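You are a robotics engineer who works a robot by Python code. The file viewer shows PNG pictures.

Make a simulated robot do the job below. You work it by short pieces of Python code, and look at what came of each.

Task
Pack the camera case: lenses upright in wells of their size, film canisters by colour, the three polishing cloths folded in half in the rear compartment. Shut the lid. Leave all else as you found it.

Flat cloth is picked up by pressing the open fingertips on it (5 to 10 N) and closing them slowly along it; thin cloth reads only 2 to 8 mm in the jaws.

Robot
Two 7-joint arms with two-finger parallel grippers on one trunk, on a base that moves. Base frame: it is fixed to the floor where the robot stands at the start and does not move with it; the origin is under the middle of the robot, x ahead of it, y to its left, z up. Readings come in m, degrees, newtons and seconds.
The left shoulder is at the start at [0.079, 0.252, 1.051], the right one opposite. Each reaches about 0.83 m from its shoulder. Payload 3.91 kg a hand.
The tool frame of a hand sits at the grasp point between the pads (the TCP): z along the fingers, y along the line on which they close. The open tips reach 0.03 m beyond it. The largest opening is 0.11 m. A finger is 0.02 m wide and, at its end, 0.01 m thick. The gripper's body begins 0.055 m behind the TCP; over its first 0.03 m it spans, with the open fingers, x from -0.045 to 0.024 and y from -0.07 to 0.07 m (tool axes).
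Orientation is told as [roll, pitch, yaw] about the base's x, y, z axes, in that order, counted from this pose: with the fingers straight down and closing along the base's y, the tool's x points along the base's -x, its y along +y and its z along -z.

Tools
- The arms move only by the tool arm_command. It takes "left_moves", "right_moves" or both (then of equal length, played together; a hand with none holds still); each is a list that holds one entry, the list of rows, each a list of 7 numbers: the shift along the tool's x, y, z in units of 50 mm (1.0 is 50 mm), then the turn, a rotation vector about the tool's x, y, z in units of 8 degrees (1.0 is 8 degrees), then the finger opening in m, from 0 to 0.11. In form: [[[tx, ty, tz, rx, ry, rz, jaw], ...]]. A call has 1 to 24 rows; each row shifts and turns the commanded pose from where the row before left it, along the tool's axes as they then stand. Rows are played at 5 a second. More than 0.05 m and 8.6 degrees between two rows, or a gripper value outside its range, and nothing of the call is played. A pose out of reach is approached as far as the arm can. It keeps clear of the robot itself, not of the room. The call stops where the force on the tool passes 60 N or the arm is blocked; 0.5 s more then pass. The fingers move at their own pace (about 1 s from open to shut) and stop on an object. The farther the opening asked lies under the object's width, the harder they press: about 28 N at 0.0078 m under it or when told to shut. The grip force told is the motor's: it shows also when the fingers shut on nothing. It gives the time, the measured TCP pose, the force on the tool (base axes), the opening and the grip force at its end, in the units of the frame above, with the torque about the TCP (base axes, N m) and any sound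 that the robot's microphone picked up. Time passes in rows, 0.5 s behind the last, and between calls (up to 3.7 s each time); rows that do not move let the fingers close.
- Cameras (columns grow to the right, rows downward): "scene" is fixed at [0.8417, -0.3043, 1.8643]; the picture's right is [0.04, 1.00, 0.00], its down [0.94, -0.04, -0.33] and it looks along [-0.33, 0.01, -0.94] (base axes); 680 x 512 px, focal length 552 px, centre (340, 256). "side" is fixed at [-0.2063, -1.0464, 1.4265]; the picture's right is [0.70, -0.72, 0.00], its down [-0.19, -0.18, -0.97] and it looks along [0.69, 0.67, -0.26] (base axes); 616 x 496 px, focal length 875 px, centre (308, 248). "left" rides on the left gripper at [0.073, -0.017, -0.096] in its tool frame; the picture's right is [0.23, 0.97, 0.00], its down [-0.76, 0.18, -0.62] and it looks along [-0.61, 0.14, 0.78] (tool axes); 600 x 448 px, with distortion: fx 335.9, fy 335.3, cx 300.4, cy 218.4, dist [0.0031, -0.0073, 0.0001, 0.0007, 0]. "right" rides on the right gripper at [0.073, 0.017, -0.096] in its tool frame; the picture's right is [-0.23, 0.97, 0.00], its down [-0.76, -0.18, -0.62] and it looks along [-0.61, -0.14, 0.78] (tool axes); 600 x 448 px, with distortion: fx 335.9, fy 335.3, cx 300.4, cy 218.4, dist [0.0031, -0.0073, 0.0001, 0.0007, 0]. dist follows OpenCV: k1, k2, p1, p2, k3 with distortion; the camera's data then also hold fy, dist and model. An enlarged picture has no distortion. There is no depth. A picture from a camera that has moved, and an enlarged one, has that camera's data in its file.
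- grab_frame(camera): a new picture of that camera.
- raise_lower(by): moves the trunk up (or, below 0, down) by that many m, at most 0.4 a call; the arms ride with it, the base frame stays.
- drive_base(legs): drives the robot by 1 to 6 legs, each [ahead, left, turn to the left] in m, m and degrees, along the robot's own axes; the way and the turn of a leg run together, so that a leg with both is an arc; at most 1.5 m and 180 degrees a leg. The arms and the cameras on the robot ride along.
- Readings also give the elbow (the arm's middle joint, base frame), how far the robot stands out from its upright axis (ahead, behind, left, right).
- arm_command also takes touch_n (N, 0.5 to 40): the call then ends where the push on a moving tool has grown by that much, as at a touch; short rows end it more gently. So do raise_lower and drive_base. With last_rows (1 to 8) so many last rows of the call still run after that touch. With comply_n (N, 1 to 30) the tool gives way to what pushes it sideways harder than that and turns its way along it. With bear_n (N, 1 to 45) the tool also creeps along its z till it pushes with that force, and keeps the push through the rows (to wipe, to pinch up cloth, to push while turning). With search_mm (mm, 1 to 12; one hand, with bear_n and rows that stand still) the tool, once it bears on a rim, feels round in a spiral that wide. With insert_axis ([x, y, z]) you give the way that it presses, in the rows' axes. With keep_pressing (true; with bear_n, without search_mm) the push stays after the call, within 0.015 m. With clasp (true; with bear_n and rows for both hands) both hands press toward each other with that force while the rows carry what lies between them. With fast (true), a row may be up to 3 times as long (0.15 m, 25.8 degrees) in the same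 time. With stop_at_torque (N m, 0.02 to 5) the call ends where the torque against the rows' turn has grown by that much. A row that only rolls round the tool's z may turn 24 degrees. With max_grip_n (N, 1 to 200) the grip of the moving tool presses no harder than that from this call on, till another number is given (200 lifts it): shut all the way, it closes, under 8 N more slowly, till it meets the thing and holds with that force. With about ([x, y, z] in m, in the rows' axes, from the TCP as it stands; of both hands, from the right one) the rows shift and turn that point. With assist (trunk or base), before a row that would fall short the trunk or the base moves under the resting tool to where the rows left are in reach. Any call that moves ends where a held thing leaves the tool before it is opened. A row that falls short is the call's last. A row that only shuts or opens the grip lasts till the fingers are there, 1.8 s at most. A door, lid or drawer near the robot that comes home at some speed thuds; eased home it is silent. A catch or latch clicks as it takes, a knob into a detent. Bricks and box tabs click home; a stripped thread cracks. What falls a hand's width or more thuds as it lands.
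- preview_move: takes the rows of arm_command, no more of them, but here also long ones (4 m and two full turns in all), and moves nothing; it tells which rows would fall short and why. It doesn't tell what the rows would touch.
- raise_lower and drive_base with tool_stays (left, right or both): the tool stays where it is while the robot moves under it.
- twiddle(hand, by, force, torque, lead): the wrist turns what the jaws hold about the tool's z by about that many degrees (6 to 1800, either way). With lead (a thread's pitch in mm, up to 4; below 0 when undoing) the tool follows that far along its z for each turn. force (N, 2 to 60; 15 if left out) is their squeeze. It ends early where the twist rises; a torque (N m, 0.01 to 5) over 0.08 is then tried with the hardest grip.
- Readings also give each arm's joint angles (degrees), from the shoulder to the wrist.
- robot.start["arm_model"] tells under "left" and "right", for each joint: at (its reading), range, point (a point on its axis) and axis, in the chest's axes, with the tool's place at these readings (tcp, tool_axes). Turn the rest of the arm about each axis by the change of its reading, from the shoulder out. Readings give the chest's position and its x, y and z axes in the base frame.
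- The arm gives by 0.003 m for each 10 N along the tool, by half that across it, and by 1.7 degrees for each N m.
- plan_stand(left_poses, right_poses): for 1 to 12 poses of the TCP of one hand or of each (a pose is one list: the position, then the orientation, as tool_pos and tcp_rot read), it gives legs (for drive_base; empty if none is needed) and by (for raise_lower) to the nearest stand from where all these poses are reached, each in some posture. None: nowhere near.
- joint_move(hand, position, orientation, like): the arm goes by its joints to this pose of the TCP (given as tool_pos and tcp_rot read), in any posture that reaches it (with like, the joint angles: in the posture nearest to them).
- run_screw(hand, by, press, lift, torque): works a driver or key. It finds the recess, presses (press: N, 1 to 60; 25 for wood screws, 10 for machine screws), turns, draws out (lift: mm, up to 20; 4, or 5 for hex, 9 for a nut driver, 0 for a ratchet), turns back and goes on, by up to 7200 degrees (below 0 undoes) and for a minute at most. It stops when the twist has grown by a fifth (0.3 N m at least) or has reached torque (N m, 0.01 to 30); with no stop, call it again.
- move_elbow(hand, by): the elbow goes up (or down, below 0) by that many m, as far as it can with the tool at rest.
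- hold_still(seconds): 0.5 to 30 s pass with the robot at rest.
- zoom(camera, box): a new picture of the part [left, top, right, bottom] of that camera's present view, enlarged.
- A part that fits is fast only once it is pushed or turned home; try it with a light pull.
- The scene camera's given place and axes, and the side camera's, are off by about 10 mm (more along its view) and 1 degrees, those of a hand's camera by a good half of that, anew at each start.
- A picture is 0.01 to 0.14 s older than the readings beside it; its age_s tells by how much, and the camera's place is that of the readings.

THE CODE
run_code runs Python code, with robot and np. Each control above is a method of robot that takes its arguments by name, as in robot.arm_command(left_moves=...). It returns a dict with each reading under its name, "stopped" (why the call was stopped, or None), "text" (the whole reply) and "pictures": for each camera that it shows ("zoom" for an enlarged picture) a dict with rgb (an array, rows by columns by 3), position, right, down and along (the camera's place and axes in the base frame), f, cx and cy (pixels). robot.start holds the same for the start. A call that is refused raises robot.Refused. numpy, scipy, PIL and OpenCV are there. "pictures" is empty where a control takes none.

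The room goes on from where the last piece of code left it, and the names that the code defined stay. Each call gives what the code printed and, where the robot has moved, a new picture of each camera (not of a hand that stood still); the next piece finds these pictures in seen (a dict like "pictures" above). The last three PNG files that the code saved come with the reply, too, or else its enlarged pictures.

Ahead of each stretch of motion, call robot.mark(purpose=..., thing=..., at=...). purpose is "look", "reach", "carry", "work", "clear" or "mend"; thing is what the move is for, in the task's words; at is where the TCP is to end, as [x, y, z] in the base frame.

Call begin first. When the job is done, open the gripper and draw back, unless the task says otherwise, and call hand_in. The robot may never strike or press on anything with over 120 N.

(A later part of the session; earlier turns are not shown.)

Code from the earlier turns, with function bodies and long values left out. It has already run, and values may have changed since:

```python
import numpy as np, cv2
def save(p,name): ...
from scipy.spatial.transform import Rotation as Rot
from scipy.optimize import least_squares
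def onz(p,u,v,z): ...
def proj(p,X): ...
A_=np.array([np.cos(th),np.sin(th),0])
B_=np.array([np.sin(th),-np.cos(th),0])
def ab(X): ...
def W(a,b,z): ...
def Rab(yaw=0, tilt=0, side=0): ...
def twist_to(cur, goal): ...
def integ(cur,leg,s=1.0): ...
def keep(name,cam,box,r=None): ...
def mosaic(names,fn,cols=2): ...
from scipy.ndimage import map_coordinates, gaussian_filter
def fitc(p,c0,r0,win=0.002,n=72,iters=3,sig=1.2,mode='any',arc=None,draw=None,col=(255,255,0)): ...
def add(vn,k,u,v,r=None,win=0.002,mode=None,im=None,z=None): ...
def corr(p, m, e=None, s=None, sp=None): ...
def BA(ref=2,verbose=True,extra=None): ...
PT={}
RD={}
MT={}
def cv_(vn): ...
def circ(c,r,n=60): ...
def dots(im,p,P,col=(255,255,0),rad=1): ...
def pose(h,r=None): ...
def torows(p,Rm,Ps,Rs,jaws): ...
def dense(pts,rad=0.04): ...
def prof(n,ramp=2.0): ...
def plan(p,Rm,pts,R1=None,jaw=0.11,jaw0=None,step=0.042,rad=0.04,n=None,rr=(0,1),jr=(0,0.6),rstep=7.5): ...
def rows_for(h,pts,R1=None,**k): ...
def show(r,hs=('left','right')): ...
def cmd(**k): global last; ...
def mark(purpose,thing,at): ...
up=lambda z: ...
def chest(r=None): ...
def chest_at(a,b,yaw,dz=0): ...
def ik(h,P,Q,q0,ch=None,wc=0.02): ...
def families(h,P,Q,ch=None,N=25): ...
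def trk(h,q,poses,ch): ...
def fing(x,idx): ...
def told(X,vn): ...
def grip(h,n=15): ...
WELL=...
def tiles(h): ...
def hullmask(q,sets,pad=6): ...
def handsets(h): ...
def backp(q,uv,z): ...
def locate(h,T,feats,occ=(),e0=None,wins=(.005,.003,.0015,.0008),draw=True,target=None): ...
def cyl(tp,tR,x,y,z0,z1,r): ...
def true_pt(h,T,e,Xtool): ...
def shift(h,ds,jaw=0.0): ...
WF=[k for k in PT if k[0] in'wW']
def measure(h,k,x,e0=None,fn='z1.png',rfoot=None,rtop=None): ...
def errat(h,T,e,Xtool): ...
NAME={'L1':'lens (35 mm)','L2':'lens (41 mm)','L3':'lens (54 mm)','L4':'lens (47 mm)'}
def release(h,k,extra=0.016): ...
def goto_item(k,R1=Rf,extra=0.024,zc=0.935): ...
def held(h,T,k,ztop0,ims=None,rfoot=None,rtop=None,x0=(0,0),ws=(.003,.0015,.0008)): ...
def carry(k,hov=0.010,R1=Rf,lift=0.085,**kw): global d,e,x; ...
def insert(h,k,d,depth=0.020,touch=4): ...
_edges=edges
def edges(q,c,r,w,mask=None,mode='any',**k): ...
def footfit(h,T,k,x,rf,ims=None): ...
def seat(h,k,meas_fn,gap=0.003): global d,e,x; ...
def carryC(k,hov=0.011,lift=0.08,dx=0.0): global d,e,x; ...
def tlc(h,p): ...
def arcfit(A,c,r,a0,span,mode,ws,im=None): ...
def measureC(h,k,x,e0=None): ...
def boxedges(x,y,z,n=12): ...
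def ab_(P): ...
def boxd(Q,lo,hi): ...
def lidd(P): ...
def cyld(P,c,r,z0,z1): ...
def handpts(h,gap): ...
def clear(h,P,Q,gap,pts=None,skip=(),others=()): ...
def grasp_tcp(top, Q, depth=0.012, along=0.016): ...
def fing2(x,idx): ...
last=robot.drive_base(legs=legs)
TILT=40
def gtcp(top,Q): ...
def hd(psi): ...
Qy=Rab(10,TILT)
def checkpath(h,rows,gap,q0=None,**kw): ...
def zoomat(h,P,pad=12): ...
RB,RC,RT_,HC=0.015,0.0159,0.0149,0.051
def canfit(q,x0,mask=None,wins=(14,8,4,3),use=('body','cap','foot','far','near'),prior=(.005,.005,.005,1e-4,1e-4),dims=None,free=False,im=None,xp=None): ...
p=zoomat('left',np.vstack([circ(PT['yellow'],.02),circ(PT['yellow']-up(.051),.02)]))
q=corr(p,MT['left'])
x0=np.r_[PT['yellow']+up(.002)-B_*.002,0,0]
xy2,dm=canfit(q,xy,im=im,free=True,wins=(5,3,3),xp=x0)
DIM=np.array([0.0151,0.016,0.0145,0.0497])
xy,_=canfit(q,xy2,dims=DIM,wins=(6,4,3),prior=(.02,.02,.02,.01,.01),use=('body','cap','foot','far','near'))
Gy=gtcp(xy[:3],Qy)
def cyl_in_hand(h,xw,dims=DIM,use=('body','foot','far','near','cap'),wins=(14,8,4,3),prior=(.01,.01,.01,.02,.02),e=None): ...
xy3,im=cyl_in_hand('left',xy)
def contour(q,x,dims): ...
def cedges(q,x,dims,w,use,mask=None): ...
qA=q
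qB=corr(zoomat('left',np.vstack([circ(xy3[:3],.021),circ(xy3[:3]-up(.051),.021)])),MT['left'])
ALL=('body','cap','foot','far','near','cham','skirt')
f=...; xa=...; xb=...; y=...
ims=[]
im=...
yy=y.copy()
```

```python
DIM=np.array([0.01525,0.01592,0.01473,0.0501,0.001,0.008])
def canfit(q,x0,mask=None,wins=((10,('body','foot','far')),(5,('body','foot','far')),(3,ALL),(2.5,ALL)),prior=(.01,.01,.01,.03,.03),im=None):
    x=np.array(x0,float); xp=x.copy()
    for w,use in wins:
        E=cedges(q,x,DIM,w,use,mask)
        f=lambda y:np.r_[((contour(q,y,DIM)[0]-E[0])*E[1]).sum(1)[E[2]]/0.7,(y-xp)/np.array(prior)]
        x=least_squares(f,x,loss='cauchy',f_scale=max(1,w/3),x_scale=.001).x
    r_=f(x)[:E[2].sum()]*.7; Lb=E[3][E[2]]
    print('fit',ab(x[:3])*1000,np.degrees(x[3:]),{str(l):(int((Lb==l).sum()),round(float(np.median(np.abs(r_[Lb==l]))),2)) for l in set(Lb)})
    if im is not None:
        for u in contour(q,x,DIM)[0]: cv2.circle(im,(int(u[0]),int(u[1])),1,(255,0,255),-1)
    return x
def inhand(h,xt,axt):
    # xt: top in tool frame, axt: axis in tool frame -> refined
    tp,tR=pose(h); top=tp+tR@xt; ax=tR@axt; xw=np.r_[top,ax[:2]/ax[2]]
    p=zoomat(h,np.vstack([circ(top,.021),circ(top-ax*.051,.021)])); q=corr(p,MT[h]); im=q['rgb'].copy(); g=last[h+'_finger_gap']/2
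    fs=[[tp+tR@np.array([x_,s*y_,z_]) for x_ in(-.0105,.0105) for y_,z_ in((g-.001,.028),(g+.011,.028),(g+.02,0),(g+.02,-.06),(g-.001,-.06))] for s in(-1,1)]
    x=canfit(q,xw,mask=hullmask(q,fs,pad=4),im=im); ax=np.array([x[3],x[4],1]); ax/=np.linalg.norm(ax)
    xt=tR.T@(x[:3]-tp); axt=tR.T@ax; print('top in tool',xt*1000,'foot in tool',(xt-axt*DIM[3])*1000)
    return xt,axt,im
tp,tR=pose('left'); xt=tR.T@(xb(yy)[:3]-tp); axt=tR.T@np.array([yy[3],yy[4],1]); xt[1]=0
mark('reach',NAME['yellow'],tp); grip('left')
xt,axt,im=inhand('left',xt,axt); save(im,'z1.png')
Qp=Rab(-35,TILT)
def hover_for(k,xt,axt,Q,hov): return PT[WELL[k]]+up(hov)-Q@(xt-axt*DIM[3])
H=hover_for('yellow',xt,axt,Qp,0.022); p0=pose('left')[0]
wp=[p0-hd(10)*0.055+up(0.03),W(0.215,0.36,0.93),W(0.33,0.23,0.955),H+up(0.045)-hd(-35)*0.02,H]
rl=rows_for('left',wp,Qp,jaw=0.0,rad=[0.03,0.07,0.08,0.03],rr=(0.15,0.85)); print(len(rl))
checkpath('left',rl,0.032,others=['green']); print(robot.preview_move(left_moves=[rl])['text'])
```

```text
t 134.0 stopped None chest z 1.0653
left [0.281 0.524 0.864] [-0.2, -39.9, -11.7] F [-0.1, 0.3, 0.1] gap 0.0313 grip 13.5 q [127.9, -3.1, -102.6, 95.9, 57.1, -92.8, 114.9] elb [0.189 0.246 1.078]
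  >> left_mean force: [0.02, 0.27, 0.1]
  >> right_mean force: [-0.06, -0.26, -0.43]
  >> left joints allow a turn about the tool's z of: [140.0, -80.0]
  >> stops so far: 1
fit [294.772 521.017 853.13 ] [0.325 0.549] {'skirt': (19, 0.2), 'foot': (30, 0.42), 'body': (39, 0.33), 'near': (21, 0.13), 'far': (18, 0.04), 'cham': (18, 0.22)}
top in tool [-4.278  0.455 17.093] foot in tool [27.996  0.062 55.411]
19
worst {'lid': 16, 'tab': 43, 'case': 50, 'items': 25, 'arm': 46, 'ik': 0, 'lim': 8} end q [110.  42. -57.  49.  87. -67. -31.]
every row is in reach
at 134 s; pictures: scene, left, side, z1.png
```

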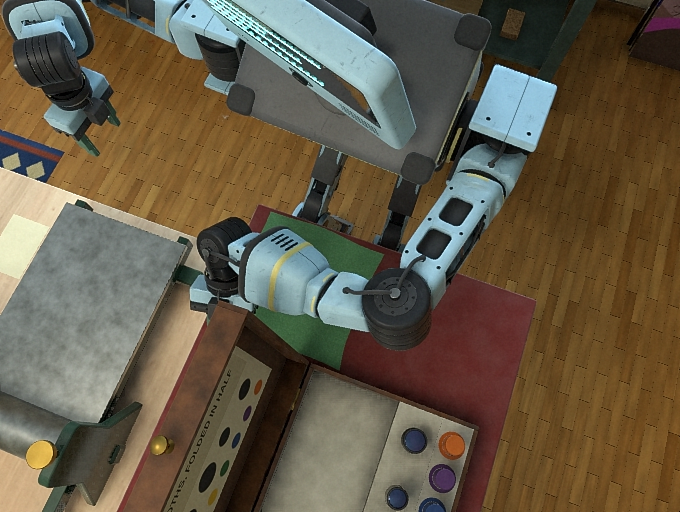

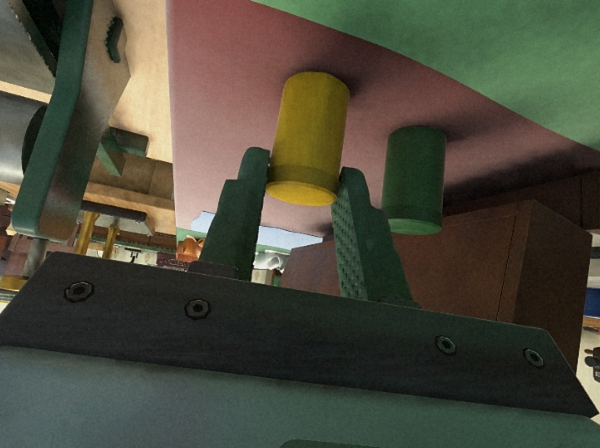

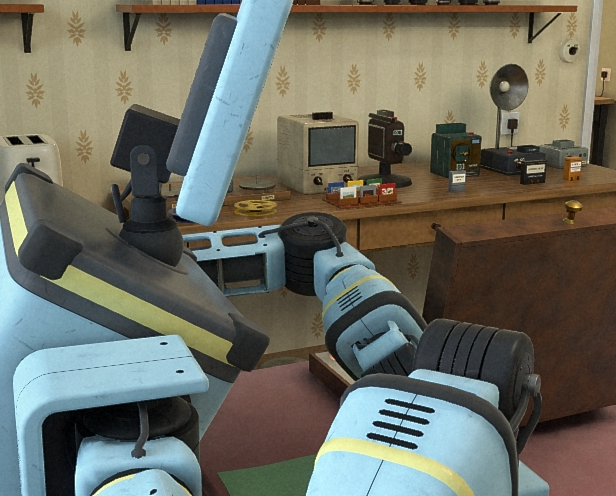

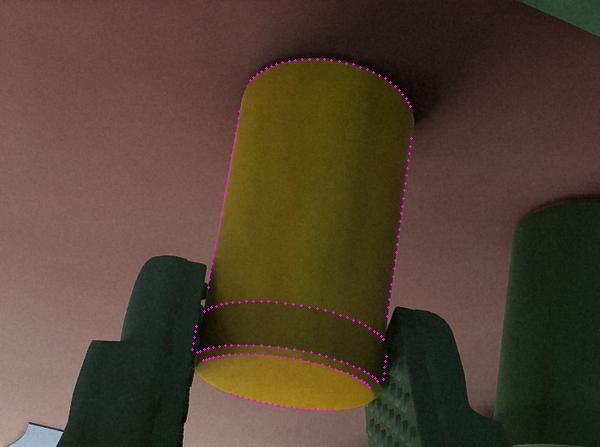

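```python
g0=np.r_[PT['green']+(xb(yy)[:3]-PT['yellow']),0.005,0.01]
pg=zoomat('left',np.vstack([circ(g0[:3],.022),circ(g0[:3]-up(.051),.022)])); qg_=corr(pg,MT['left']); img=qg_['rgb'].copy()
xg=canfit(qg_,g0,mask=hullmask(qg_,handsets('left'),pad=2),im=img,prior=(.004,.004,.001,.005,.005))
wp=[p0-hd(10)*0.01+up(0.014),p0-hd(10)*0.06+up(0.035),W(0.21,0.34,0.93),W(0.33,0.215,0.955),H+up(0.045)-hd(-35)*0.02,H]
rl=rows_for('left',wp,Qp,jaw=0.0,rad=[0.01,0.03,0.06,0.08,0.03],rr=(0.15,0.85)); print(len(rl))
checkpath('left',rl,0.032,others=['green']); pv=robot.preview_move(left_moves=[rl])['text']; print(pv)
assert pv.startswith('every')
mark('carry',NAME['yellow']+' to its well',H)
cmd(left_moves=rl)
T=tiles('left'); tp,tR=pose('left')
occ=[np.vstack([circ(tp+tR@xt,.017),circ(tp+tR@(xt-axt*DIM[3]),.017)])]
ims=[]
for p in T:
    q=corr(p,MT['left']); im=p['rgb'].copy()
    for k in WF: dots(im,q,circ(PT[k],RD[k]),(255,0,255))
    ims.append(im)
mosaic(ims,'z1.png',3); save(img,'z2.png')
```

```text
fit [303.679 457.528 851.996] [-2.267  0.124] {'skirt': (12, 1.3), 'foot': (15, 0.28), 'near': (16, 0.48), 'body': (42, 0.25), 'cap': (5, 1.68), 'far': (8, 0.41), 'cham': (6, 0.43)}
19
worst {'lid': 30, 'tab': 47, 'case': 50, 'items': 25, 'arm': 44, 'ik': 0, 'lim': 5} end q [110.  42. -58.  49.  87. -67. -31.]
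every row is in reach
t 138.2 stopped None chest z 1.0657
left [0.539 0.067 0.919] [0.4, -39.9, -57.1] F [-0.3, 0.3, -0.5] gap 0.0313 grip 13.5 q [125.3, 44.7, -93.7, 50.3, 112.7, -54.6, -32.9] elb [ 0.131 -0.018  1.065]
  >> left joints allow a turn about the tool's z of: [140.0, -210.0]
  >> stops so far: 1
at 138 s; pictures: scene, left, side, z1.png, z2.png
```

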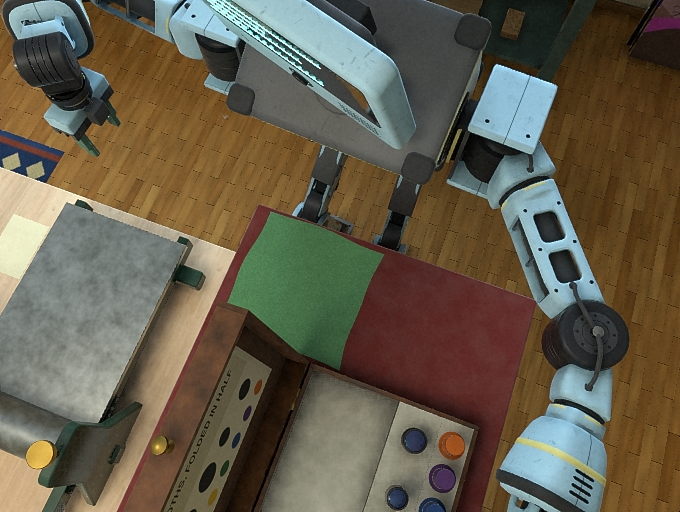

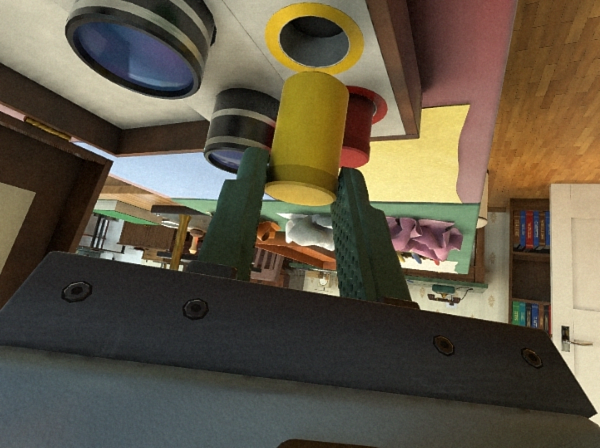

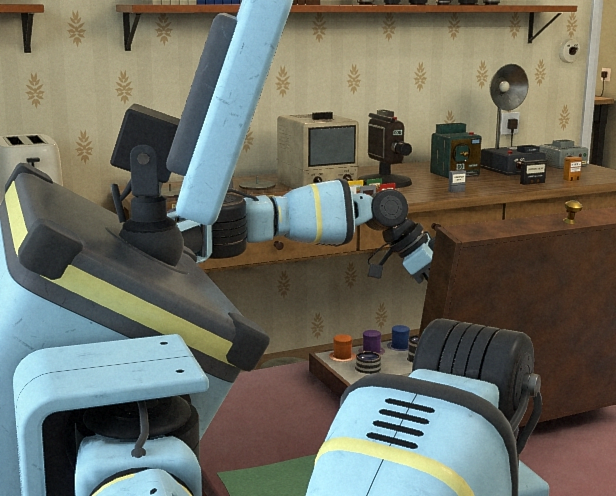

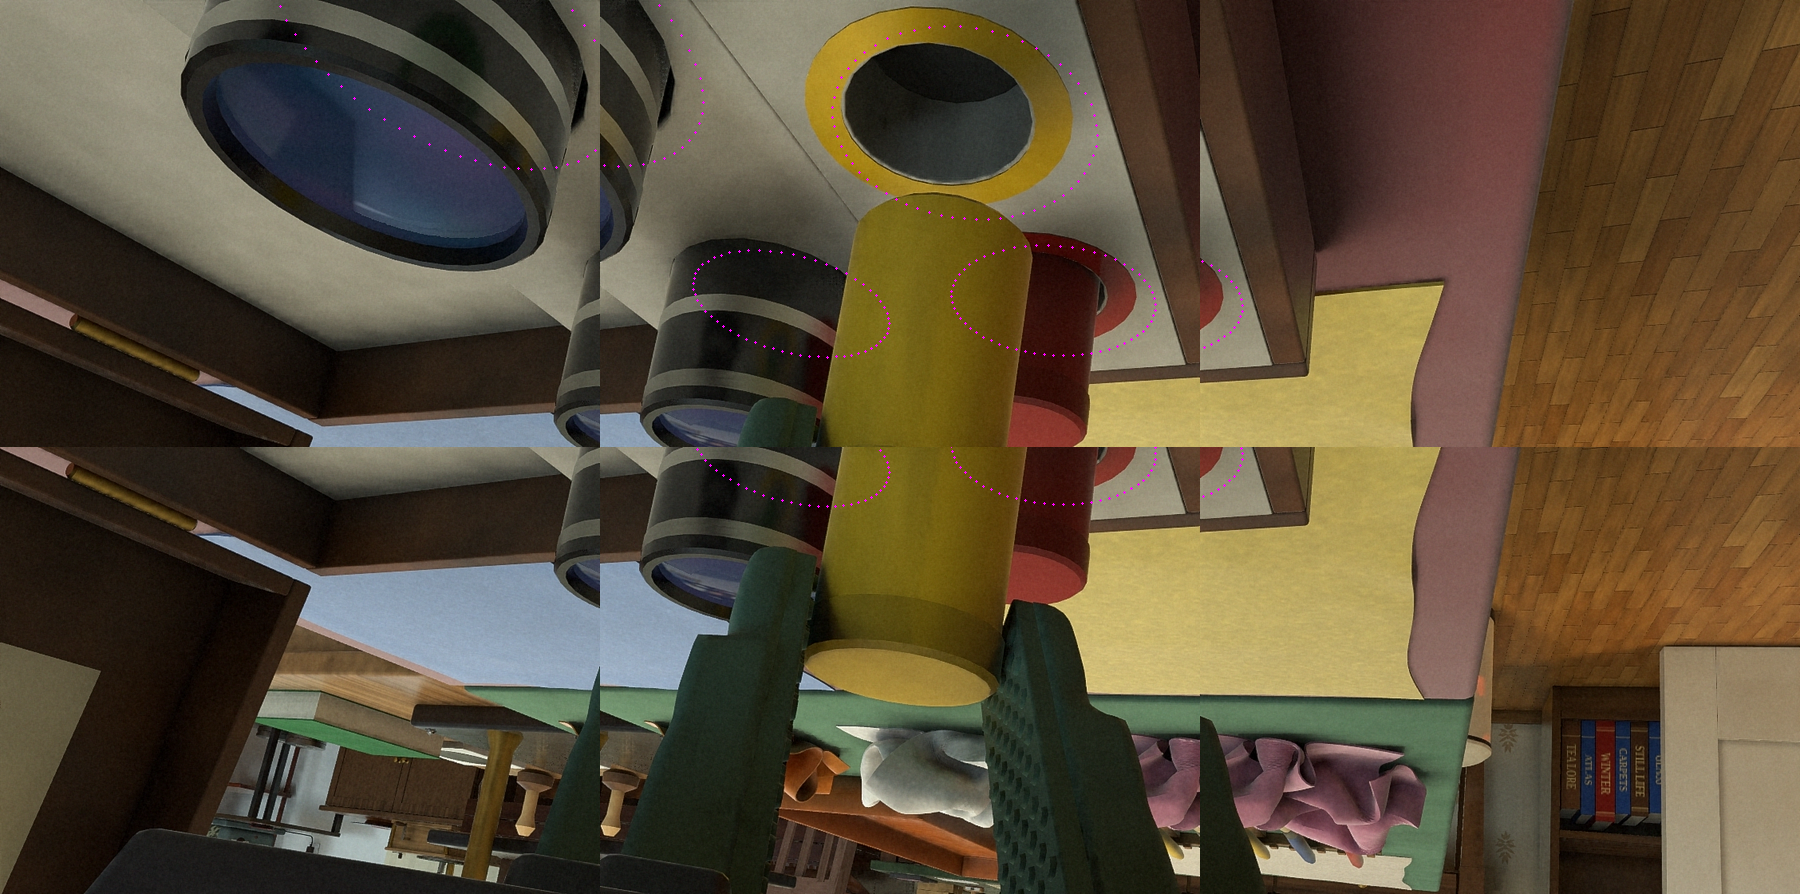

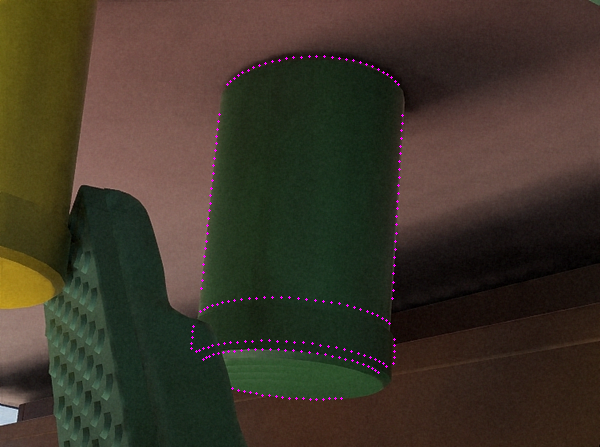

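```python
def locateL(k,e0,feats,wins=(.003,.0015,.0008,.0006)):
    tp,tR=pose('left'); occ=[np.vstack([circ(tp+tR@xt,.017),circ(tp+tR@(xt-axt*DIM[3]),.0158)])]
    T=[zoomat('left',circ(PT[f]-e0[:3],.029),pad=4) for f in feats]
    e,ims=locate('left',T,feats,occ=occ,e0=e0,wins=wins); return T,e,ims
q=corr(T[1],MT['left']); e0=np.r_[PT['Wy']-onz(q,339,113,PT['Wy'][2]+0.003),0,0,0]; print(e0)
def measureL(k,e0,feats):
    global xt,axt
    xt,axt,im=inhand('left',xt,axt)
    T,e,ims=locateL(k,e0,feats)
    foot=true_pt('left',T,e,xt-axt*DIM[3]); d=PT[WELL[k]]-foot; print(k,'foot->well mm (a,b,z)',np.array([d@A_,d@B_,d[2]])*1000)
    ax=Rot.from_rotvec(e[3:]).as_matrix()@pose('left')[1]@axt; print('true tilt',np.degrees([ax@A_,ax@B_]))
    mosaic(ims+[im],'z1.png',2); return e,d
e,d=measureL('yellow',e0,['Wy','Wr'])
```

```text
[ 0.009 -0.003 -0.003  0.     0.     0.   ]
fit [549.867  74.216 908.538] [-1.084  0.818] {'skirt': (2, 0.68), 'foot': (30, 0.48), 'body': (39, 0.51), 'far': (18, 0.23), 'cham': (2, 1.26)}
top in tool [-3.276  0.061 16.116] foot in tool [27.995  0.195 55.258]
e [3.803 0.49  0.019] [ 0.257 -0.523  0.237] {'Wy': (83, 0.03, 0.06), 'Wr': (43, -0.0, 0.06)}
yellow foot->well mm (a,b,z) [ -3.509   3.161 -24.274]
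true tilt [-1.701  0.088]
at 138 s; pictures: z1.png
```

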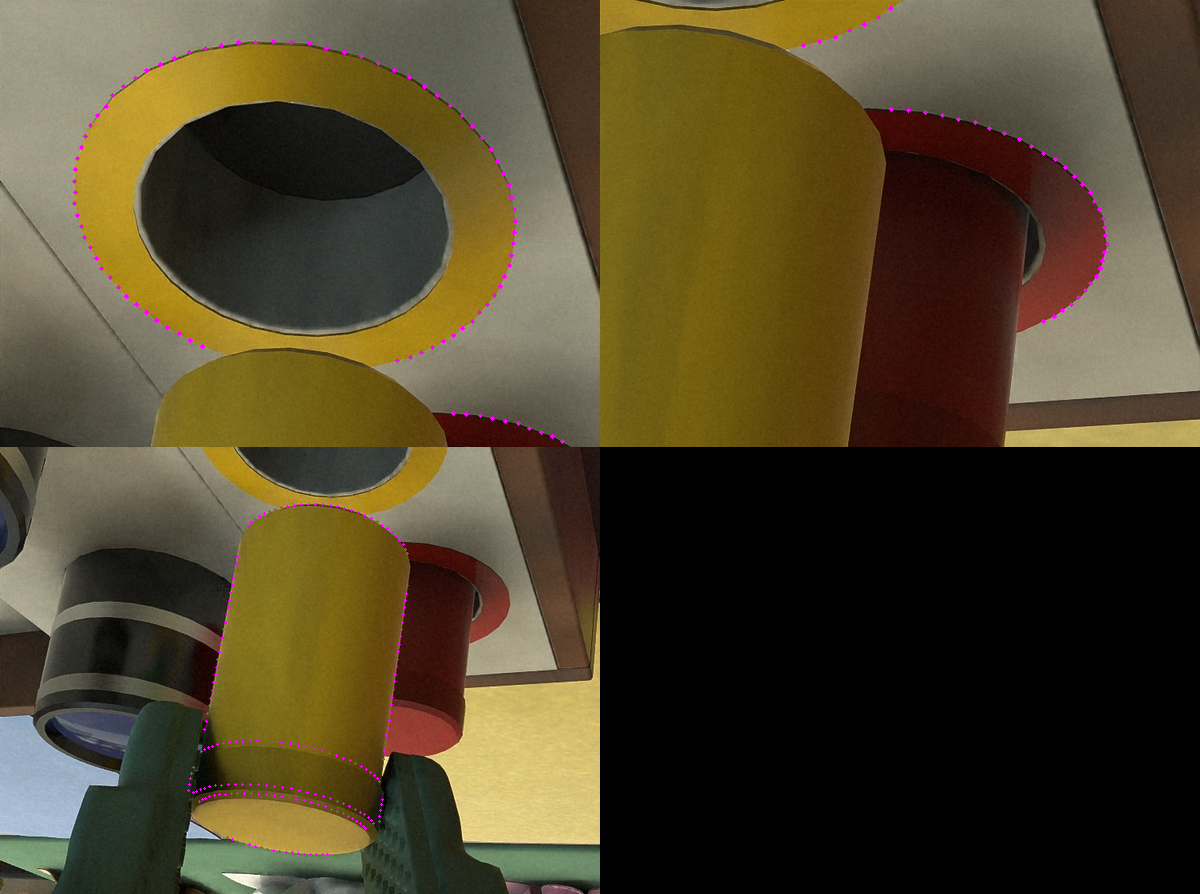

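```python
p0=pose('left')[0]; mark('carry',NAME['yellow']+' into its well',p0+d-up(.018))
dz=d[2]+0.004
cmd(left_moves=shift('left',[[d[0]*.7,d[1]*.7,dz*.35],[d[0]*.3,d[1]*.3,dz*.4],[0,0,dz*.25]]))
dn=d-(pose('left')[0]-p0); print('residual by arm',np.array([dn@A_,dn@B_,dn[2]])*1000)
e,d=measureL('yellow',e,['Wy','Wr'])
```

```text
t 139.1 stopped None chest z 1.0657
left [0.536 0.07  0.899] [0.4, -39.9, -57.1] F [0.1, 0.0, -0.5] gap 0.0313 grip 13.0 q [123.2, 45.5, -93.4, 52.3, 111.8, -52.3, -32.2] elb [ 0.129 -0.022  1.055]
  >> left joints allow a turn about the tool's z of: [140.0, -220.0]
  >> stops so far: 1
residual by arm [-0.455  0.31  -4.474]
fit [547.855  77.288 888.8  ] [ 0.184 -0.148] {'skirt': (20, 0.23), 'foot': (30, 0.25), 'near': (24, 0.02), 'body': (39, 0.73), 'far': (18, 0.01), 'cham': (21, 0.24)}
top in tool [-4.067  0.476 16.7  ] foot in tool [28.22   0.144 55.007]
e [ 3.936  0.862 -0.336] [ 0.123 -0.508  0.235] {'Wy': (68, 0.03, 0.06), 'Wr': (45, -0.0, 0.06)}
yellow foot->well mm (a,b,z) [-0.189  0.644 -4.387]
true tilt [-0.197  0.373]
at 139 s; pictures: scene, left, side, z1.png
```

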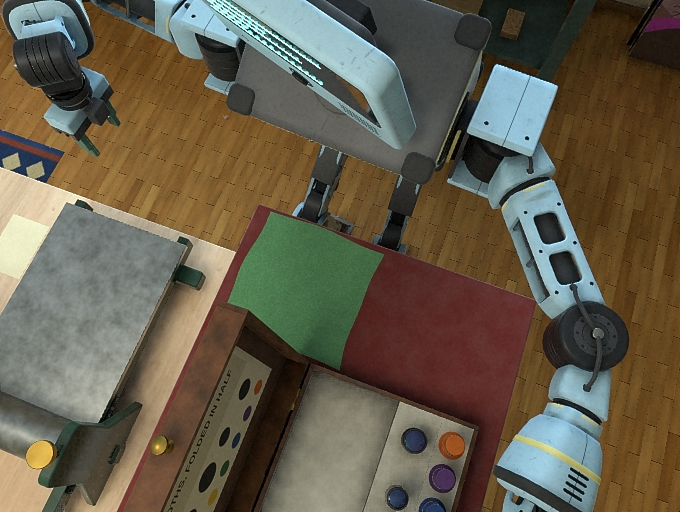

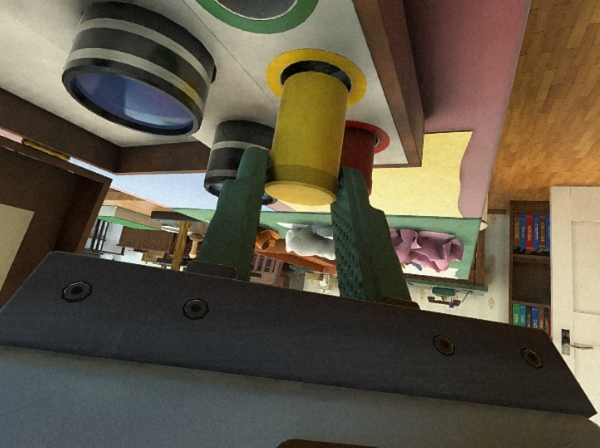

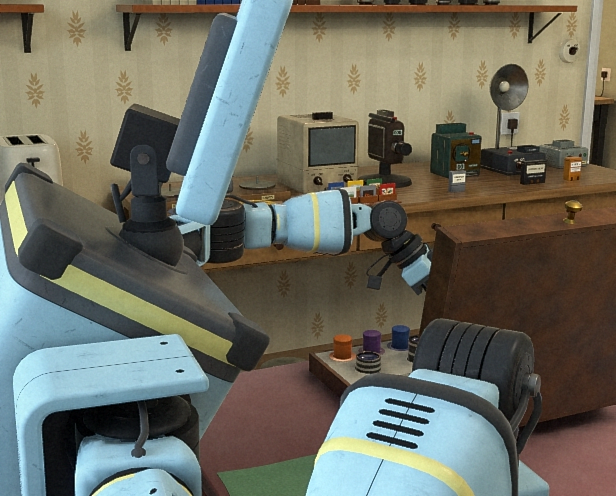

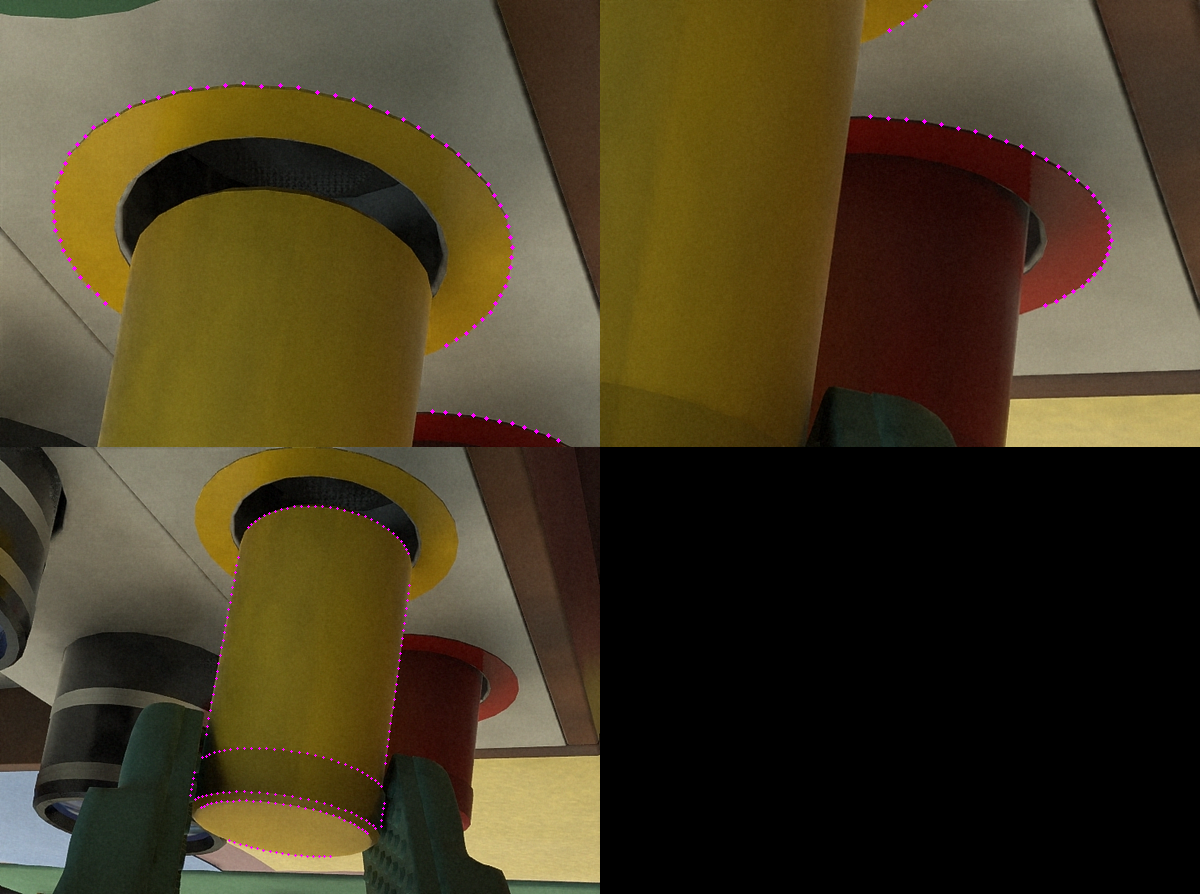

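```python
def push_in(h,d,touch=3.5):
    p0=pose(h)[0]
    cmd(**{h+'_moves':shift(h,[[d[0],d[1],d[2]*.4]]+[[0,0,(d[2]*.6-0.020)/4]]*4)},touch_n=touch)
    mv=pose(h)[0]-p0; print('moved',mv*1000,'asked',d*1000,'in by mm',(d[2]-mv[2])*1000)
    save(keep('tmp',h,[180,10,440,230]),'z2.png'); return d[2]-mv[2]
s=push_in('left',(d+dn)/2)
```

```text
t 140.3 stopped stopped in row 3 (left hand): the force on the tool changed by as much as was asked; the commanded pose now lies on the row's line, as far along as the tool got chest z 1.0657
left [0.536 0.07  0.896] [0.5, -39.8, -57.1] F [-0.4, 0.3, -0.5] gap 0.0313 grip 13.7 q [122.7, 45.5, -93.1, 52.2, 111.6, -52.1, -32.3] elb [ 0.128 -0.022  1.053]
  >> left joints allow a turn about the tool's z of: [140.0, -210.0]
  >> stops so far: 1
  >> stopped in row 3 (left hand): the force on the tool changed by as much as was asked; the commanded pose now lies on the row's line, as far along as the tool got
moved [-0.2 -0.3 -3.4] asked [-0.477 -0.321 -4.43 ] in by mm -1.0301952515516244
at 140 s; pictures: scene, left, side, z2.png
```

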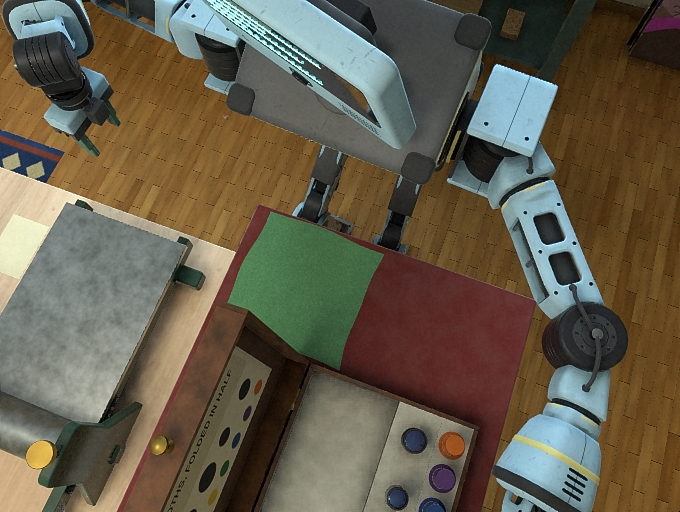

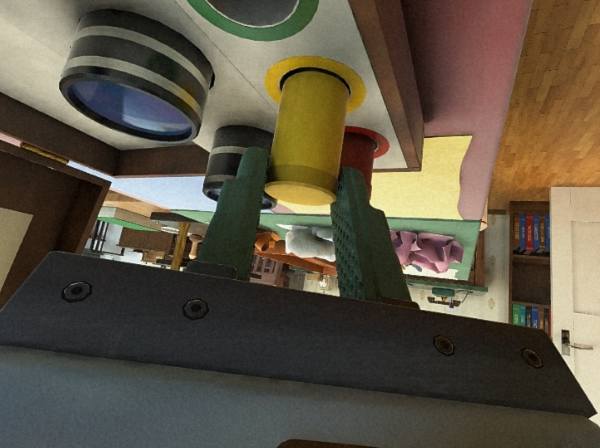

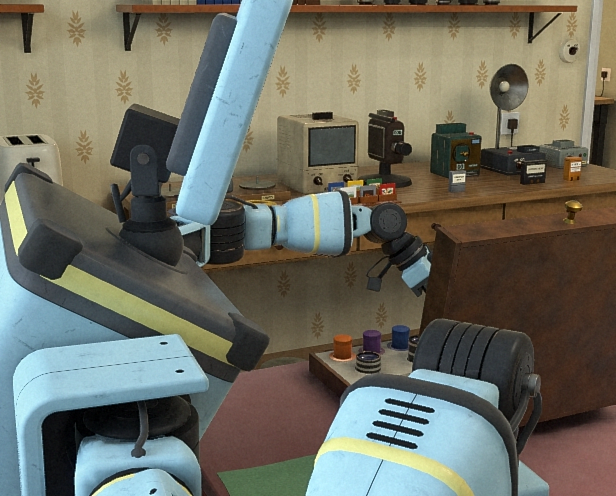

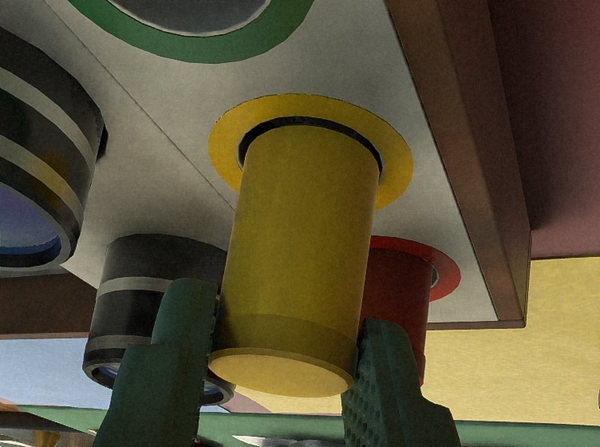

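```python
def mouth(k,feats):
    global e
    e,d=measureL(k,e,feats)
    w=WELL[k]; p=zoomat('left',circ(PT[w]-e[:3],.027),pad=4); q=corr(p,MT['left'],e); ca=np.arctan2(*(q['position']-PT[w])[[1,0]]); im=q['rgb'].copy()
    foot=PT[w]-d; c0=onz(q,*proj(q,foot),PT[w][2])
    for hz in(0,0.0005):
        c0=onz(q,*proj(q,foot),PT[w][2]+hz)
        c,n,m=arcfit(q,c0,DIM[0],ca,65,'down',(.001,.0006),im); dd=PT[w]-c; print('if foot at +%.1f mm:'%(hz*1000),np.array([dd@A_,dd@B_])*1000,n,m)
    u=_edges(q,PT[w],.0164,.0008,ts=ca+np.radians(np.linspace(-100,100,60)),mode='up'); E=backp(q,u,PT[w][2]); print('hole r',np.linalg.norm(E[:,:2]-PT[w][:2],axis=1)[::4]*1000)
    save(cv2.resize(im,None,fx=1.6,fy=1.6),'z2.png'); return d
d=mouth('yellow',['Wy','Wr'])
```

```text
fit [547.936  77.347 885.482] [ 0.308 -0.39 ] {'skirt': (23, 0.26), 'foot': (30, 0.23), 'body': (37, 0.73), 'near': (24, 0.0), 'far': (18, 0.02), 'cham': (22, 0.0)}
top in tool [-4.116  0.777 16.606] foot in tool [28.285  0.403 54.817]
e [ 4.028  0.821 -0.314] [ 0.171 -0.526  0.199] {'Wy': (68, 0.03, 0.06), 'Wr': (47, 0.03, 0.06)}
yellow foot->well mm (a,b,z) [-0.15   0.739 -1.033]
true tilt [0.01  0.601]
if foot at +0.0 mm: [-1.432 -0.106] 50 0.06460761270370673
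if foot at +0.5 mm: [-0.839  0.215] 50 0.05510996395314497
hole r [16.36 16.48 16.44 16.6  16.68 16.68 16.64 16.64 16.76 16.6  16.6  16.56 16.64 16.44 16.32]
at 140 s; pictures: z1.png, z2.png
```

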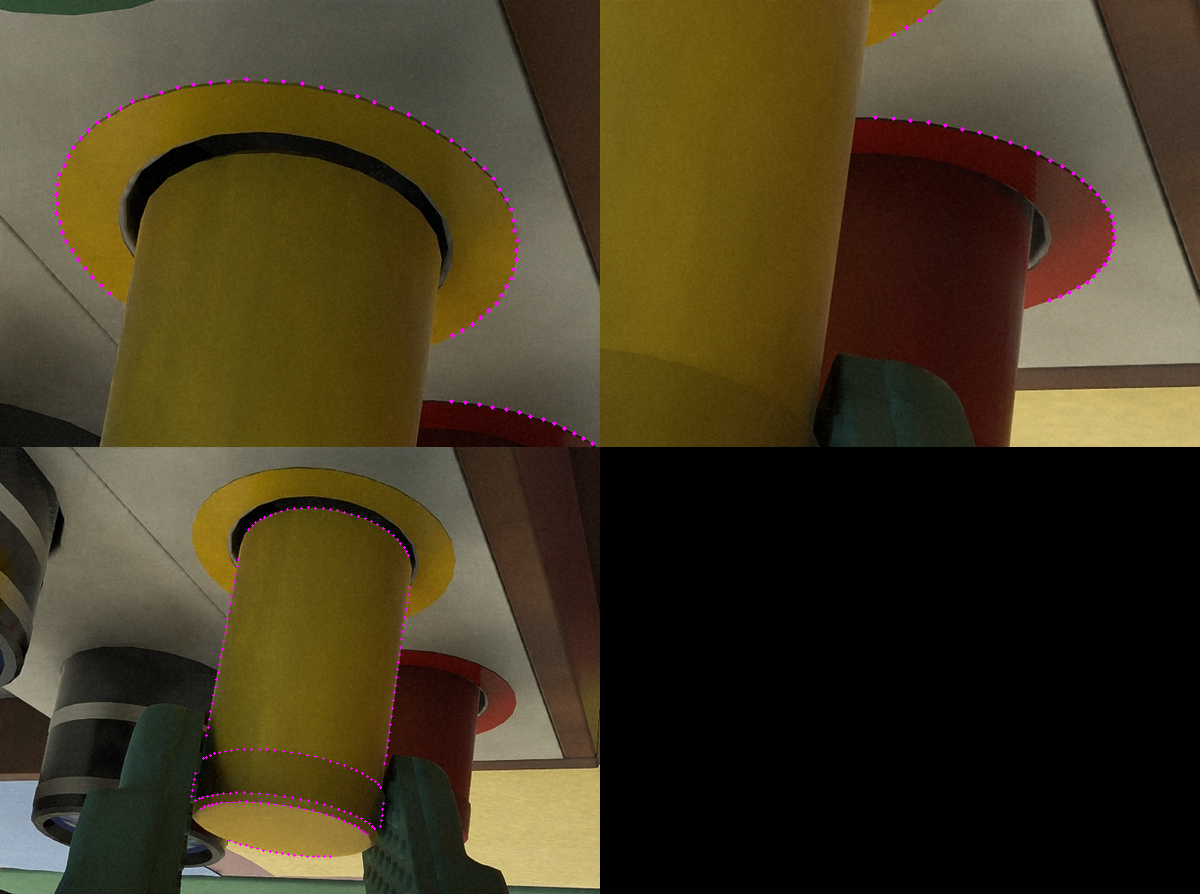

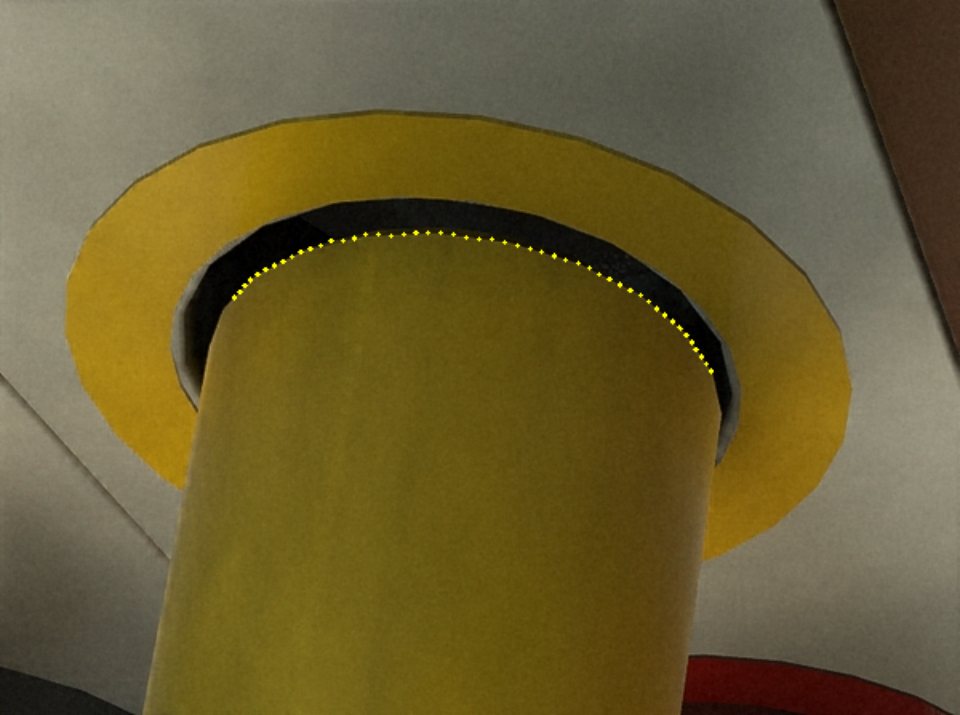

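```python
p0=pose('left')[0]; dd=-0.0012*A_+0.0001*B_
mark('mend',NAME['yellow']+' into its well',p0+dd-up(.017))
cmd(left_moves=shift('left',[dd+up(0.0003)]+[[0,0,-0.005]]*4),touch_n=3.5)
mv=pose('left')[0]-p0; print(mv@A_*1000,mv@B_*1000,mv[2]*1000)
save(keep('tmp','left',[180,10,440,230]),'z2.png')
```

```text
t 142.0 stopped stopped in row 5 (left hand): the force on the tool changed by as much as was asked; the commanded pose now lies on the row's line, as far along as the tool got chest z 1.0657
left [0.534 0.071 0.879] [0.5, -39.9, -57.1] F [0.1, 0.2, 0.2] gap 0.0313 grip 13.6 q [120.8, 45.8, -92.5, 52.9, 111.1, -50.5, -32.5] elb [ 0.127 -0.024  1.045]
  >> left joints allow a turn about the tool's z of: [140.0, -210.0]
  >> stops so far: 1
  >> stopped in row 5 (left hand): the force on the tool changed by as much as was asked; the commanded pose now lies on the row's line, as far along as the tool got
-1.7063915975618265 0.5815734826919821 -16.499999999999957
at 142 s; pictures: scene, left, side, z2.png
```

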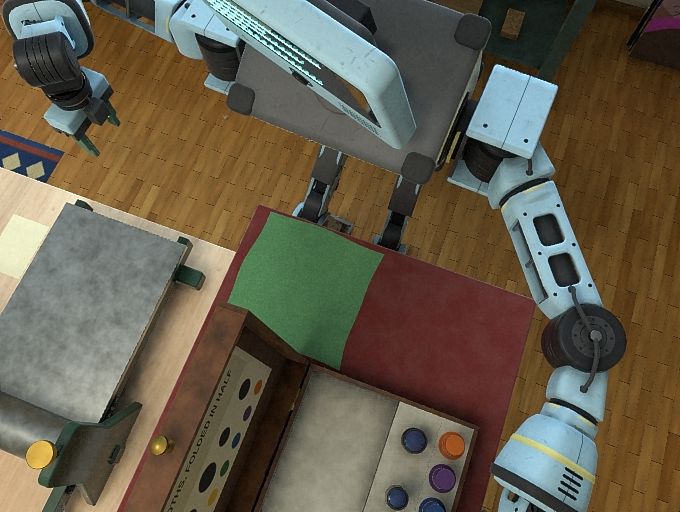

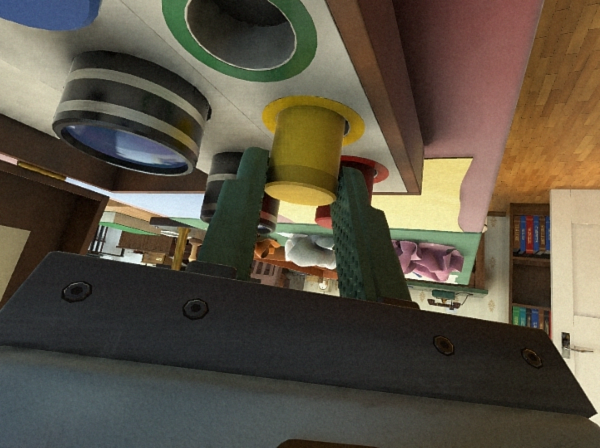

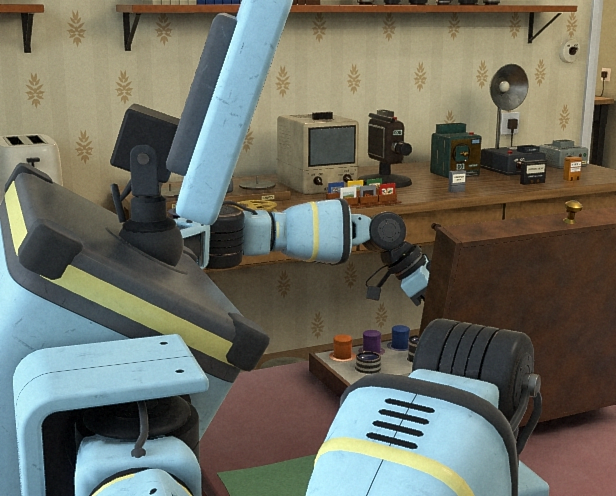

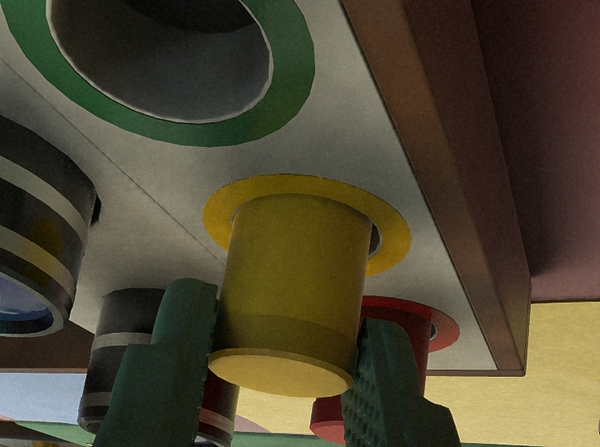

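```python
EL=errat('left',T,e,xt-axt*DIM[3]) if False else None
T_=[zoomat('left',circ(PT['Wy'],.029),pad=4)]; EL=errat('left',T_,e,xt-axt*DIM[3]); print('left arm error at well',EL*1000)
DIM[:4]*=1.009
release('left','yellow',0.010)
gtop=W(0.305,0.4573,0.8523); Qg=Rab(32,TILT); Gg=gtcp(gtop,Qg); Pgn=Gg-hd(32)*0.055+up(0.025)
p0=pose('left')[0]
wp=[p0+up(0.065)-hd(-35)*0.025,W(0.33,0.215,0.955),W(0.205,0.34,0.93),W(0.205,0.47,0.905),Pgn]
rl=rows_for('left',wp,Qg,jaw=0.044,jaw0=last['left_finger_gap'],jr=(0.2,1),rad=[0.03,0.08,0.06,0.04],rr=(0.12,0.9)); print(len(rl))
checkpath('left',rl,0.044,skip=['yellow'],others=['green']); pv=robot.preview_move(left_moves=[rl])['text']; print(pv)
assert pv.startswith('every')
mark('reach',NAME['green'],Pgn)
cmd(left_moves=rl)
g0=np.r_[gtop,0.005,0.005]
pg=zoomat('left',np.vstack([circ(g0[:3],.024),circ(g0[:3]-up(.051),.024)])); qg_=corr(pg,MT['left']); img=qg_['rgb'].copy()
xg=canfit(qg_,g0,mask=hullmask(qg_,handsets('left'),pad=2),im=img,prior=(.004,.004,.001,.003,.003))
save(cv2.resize(img,None,fx=1.6,fy=1.6),'z1.png')
```

```text
left arm error at well [5.22  1.407 0.211]
t 142.6 stopped None chest z 1.0657
left [0.534 0.071 0.879] [0.5, -39.9, -57.1] F [0.1, 0.3, -0.1] gap 0.0413 grip 0.0 q [120.8, 45.8, -92.5, 53.0, 111.1, -50.5, -32.5] elb [ 0.127 -0.024  1.045]
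  >> left_mean force: [0.01, 0.37, -0.01]
  >> right_mean force: [-0.07, -0.21, -0.37]
  >> left joints allow a turn about the tool's z of: [140.0, -210.0]
  >> stops so far: 1
18
worst {'lid': 28, 'tab': 59, 'case': 25, 'items': 12, 'arm': 54, 'ik': 0, 'lim': 9} end q [ 139.   -7. -108.   96.   77.  -97.  137.]
every row is in reach
t 146.7 stopped None chest z 1.066
left [0.246 0.492 0.888] [0.2, -40.0, 9.7] F [-0.1, 0.3, -0.1] gap 0.0443 grip 0.1 q [138.7, -7.2, -107.8, 96.8, 76.6, -98.2, 136.9] elb [0.174 0.268 1.137]
  >> left joints allow a turn about the tool's z of: [120.0, -40.0]
  >> stops so far: 1
fit [301.295 458.071 852.602] [-2.752 -0.509] {'skirt': (17, 1.0), 'foot': (30, 0.37), 'near': (23, 1.26), 'body': (27, 0.23), 'cap': (5, 0.61), 'far': (15, 0.25), 'cham': (12, 1.25)}
at 147 s; pictures: scene, left, side, z1.png
```

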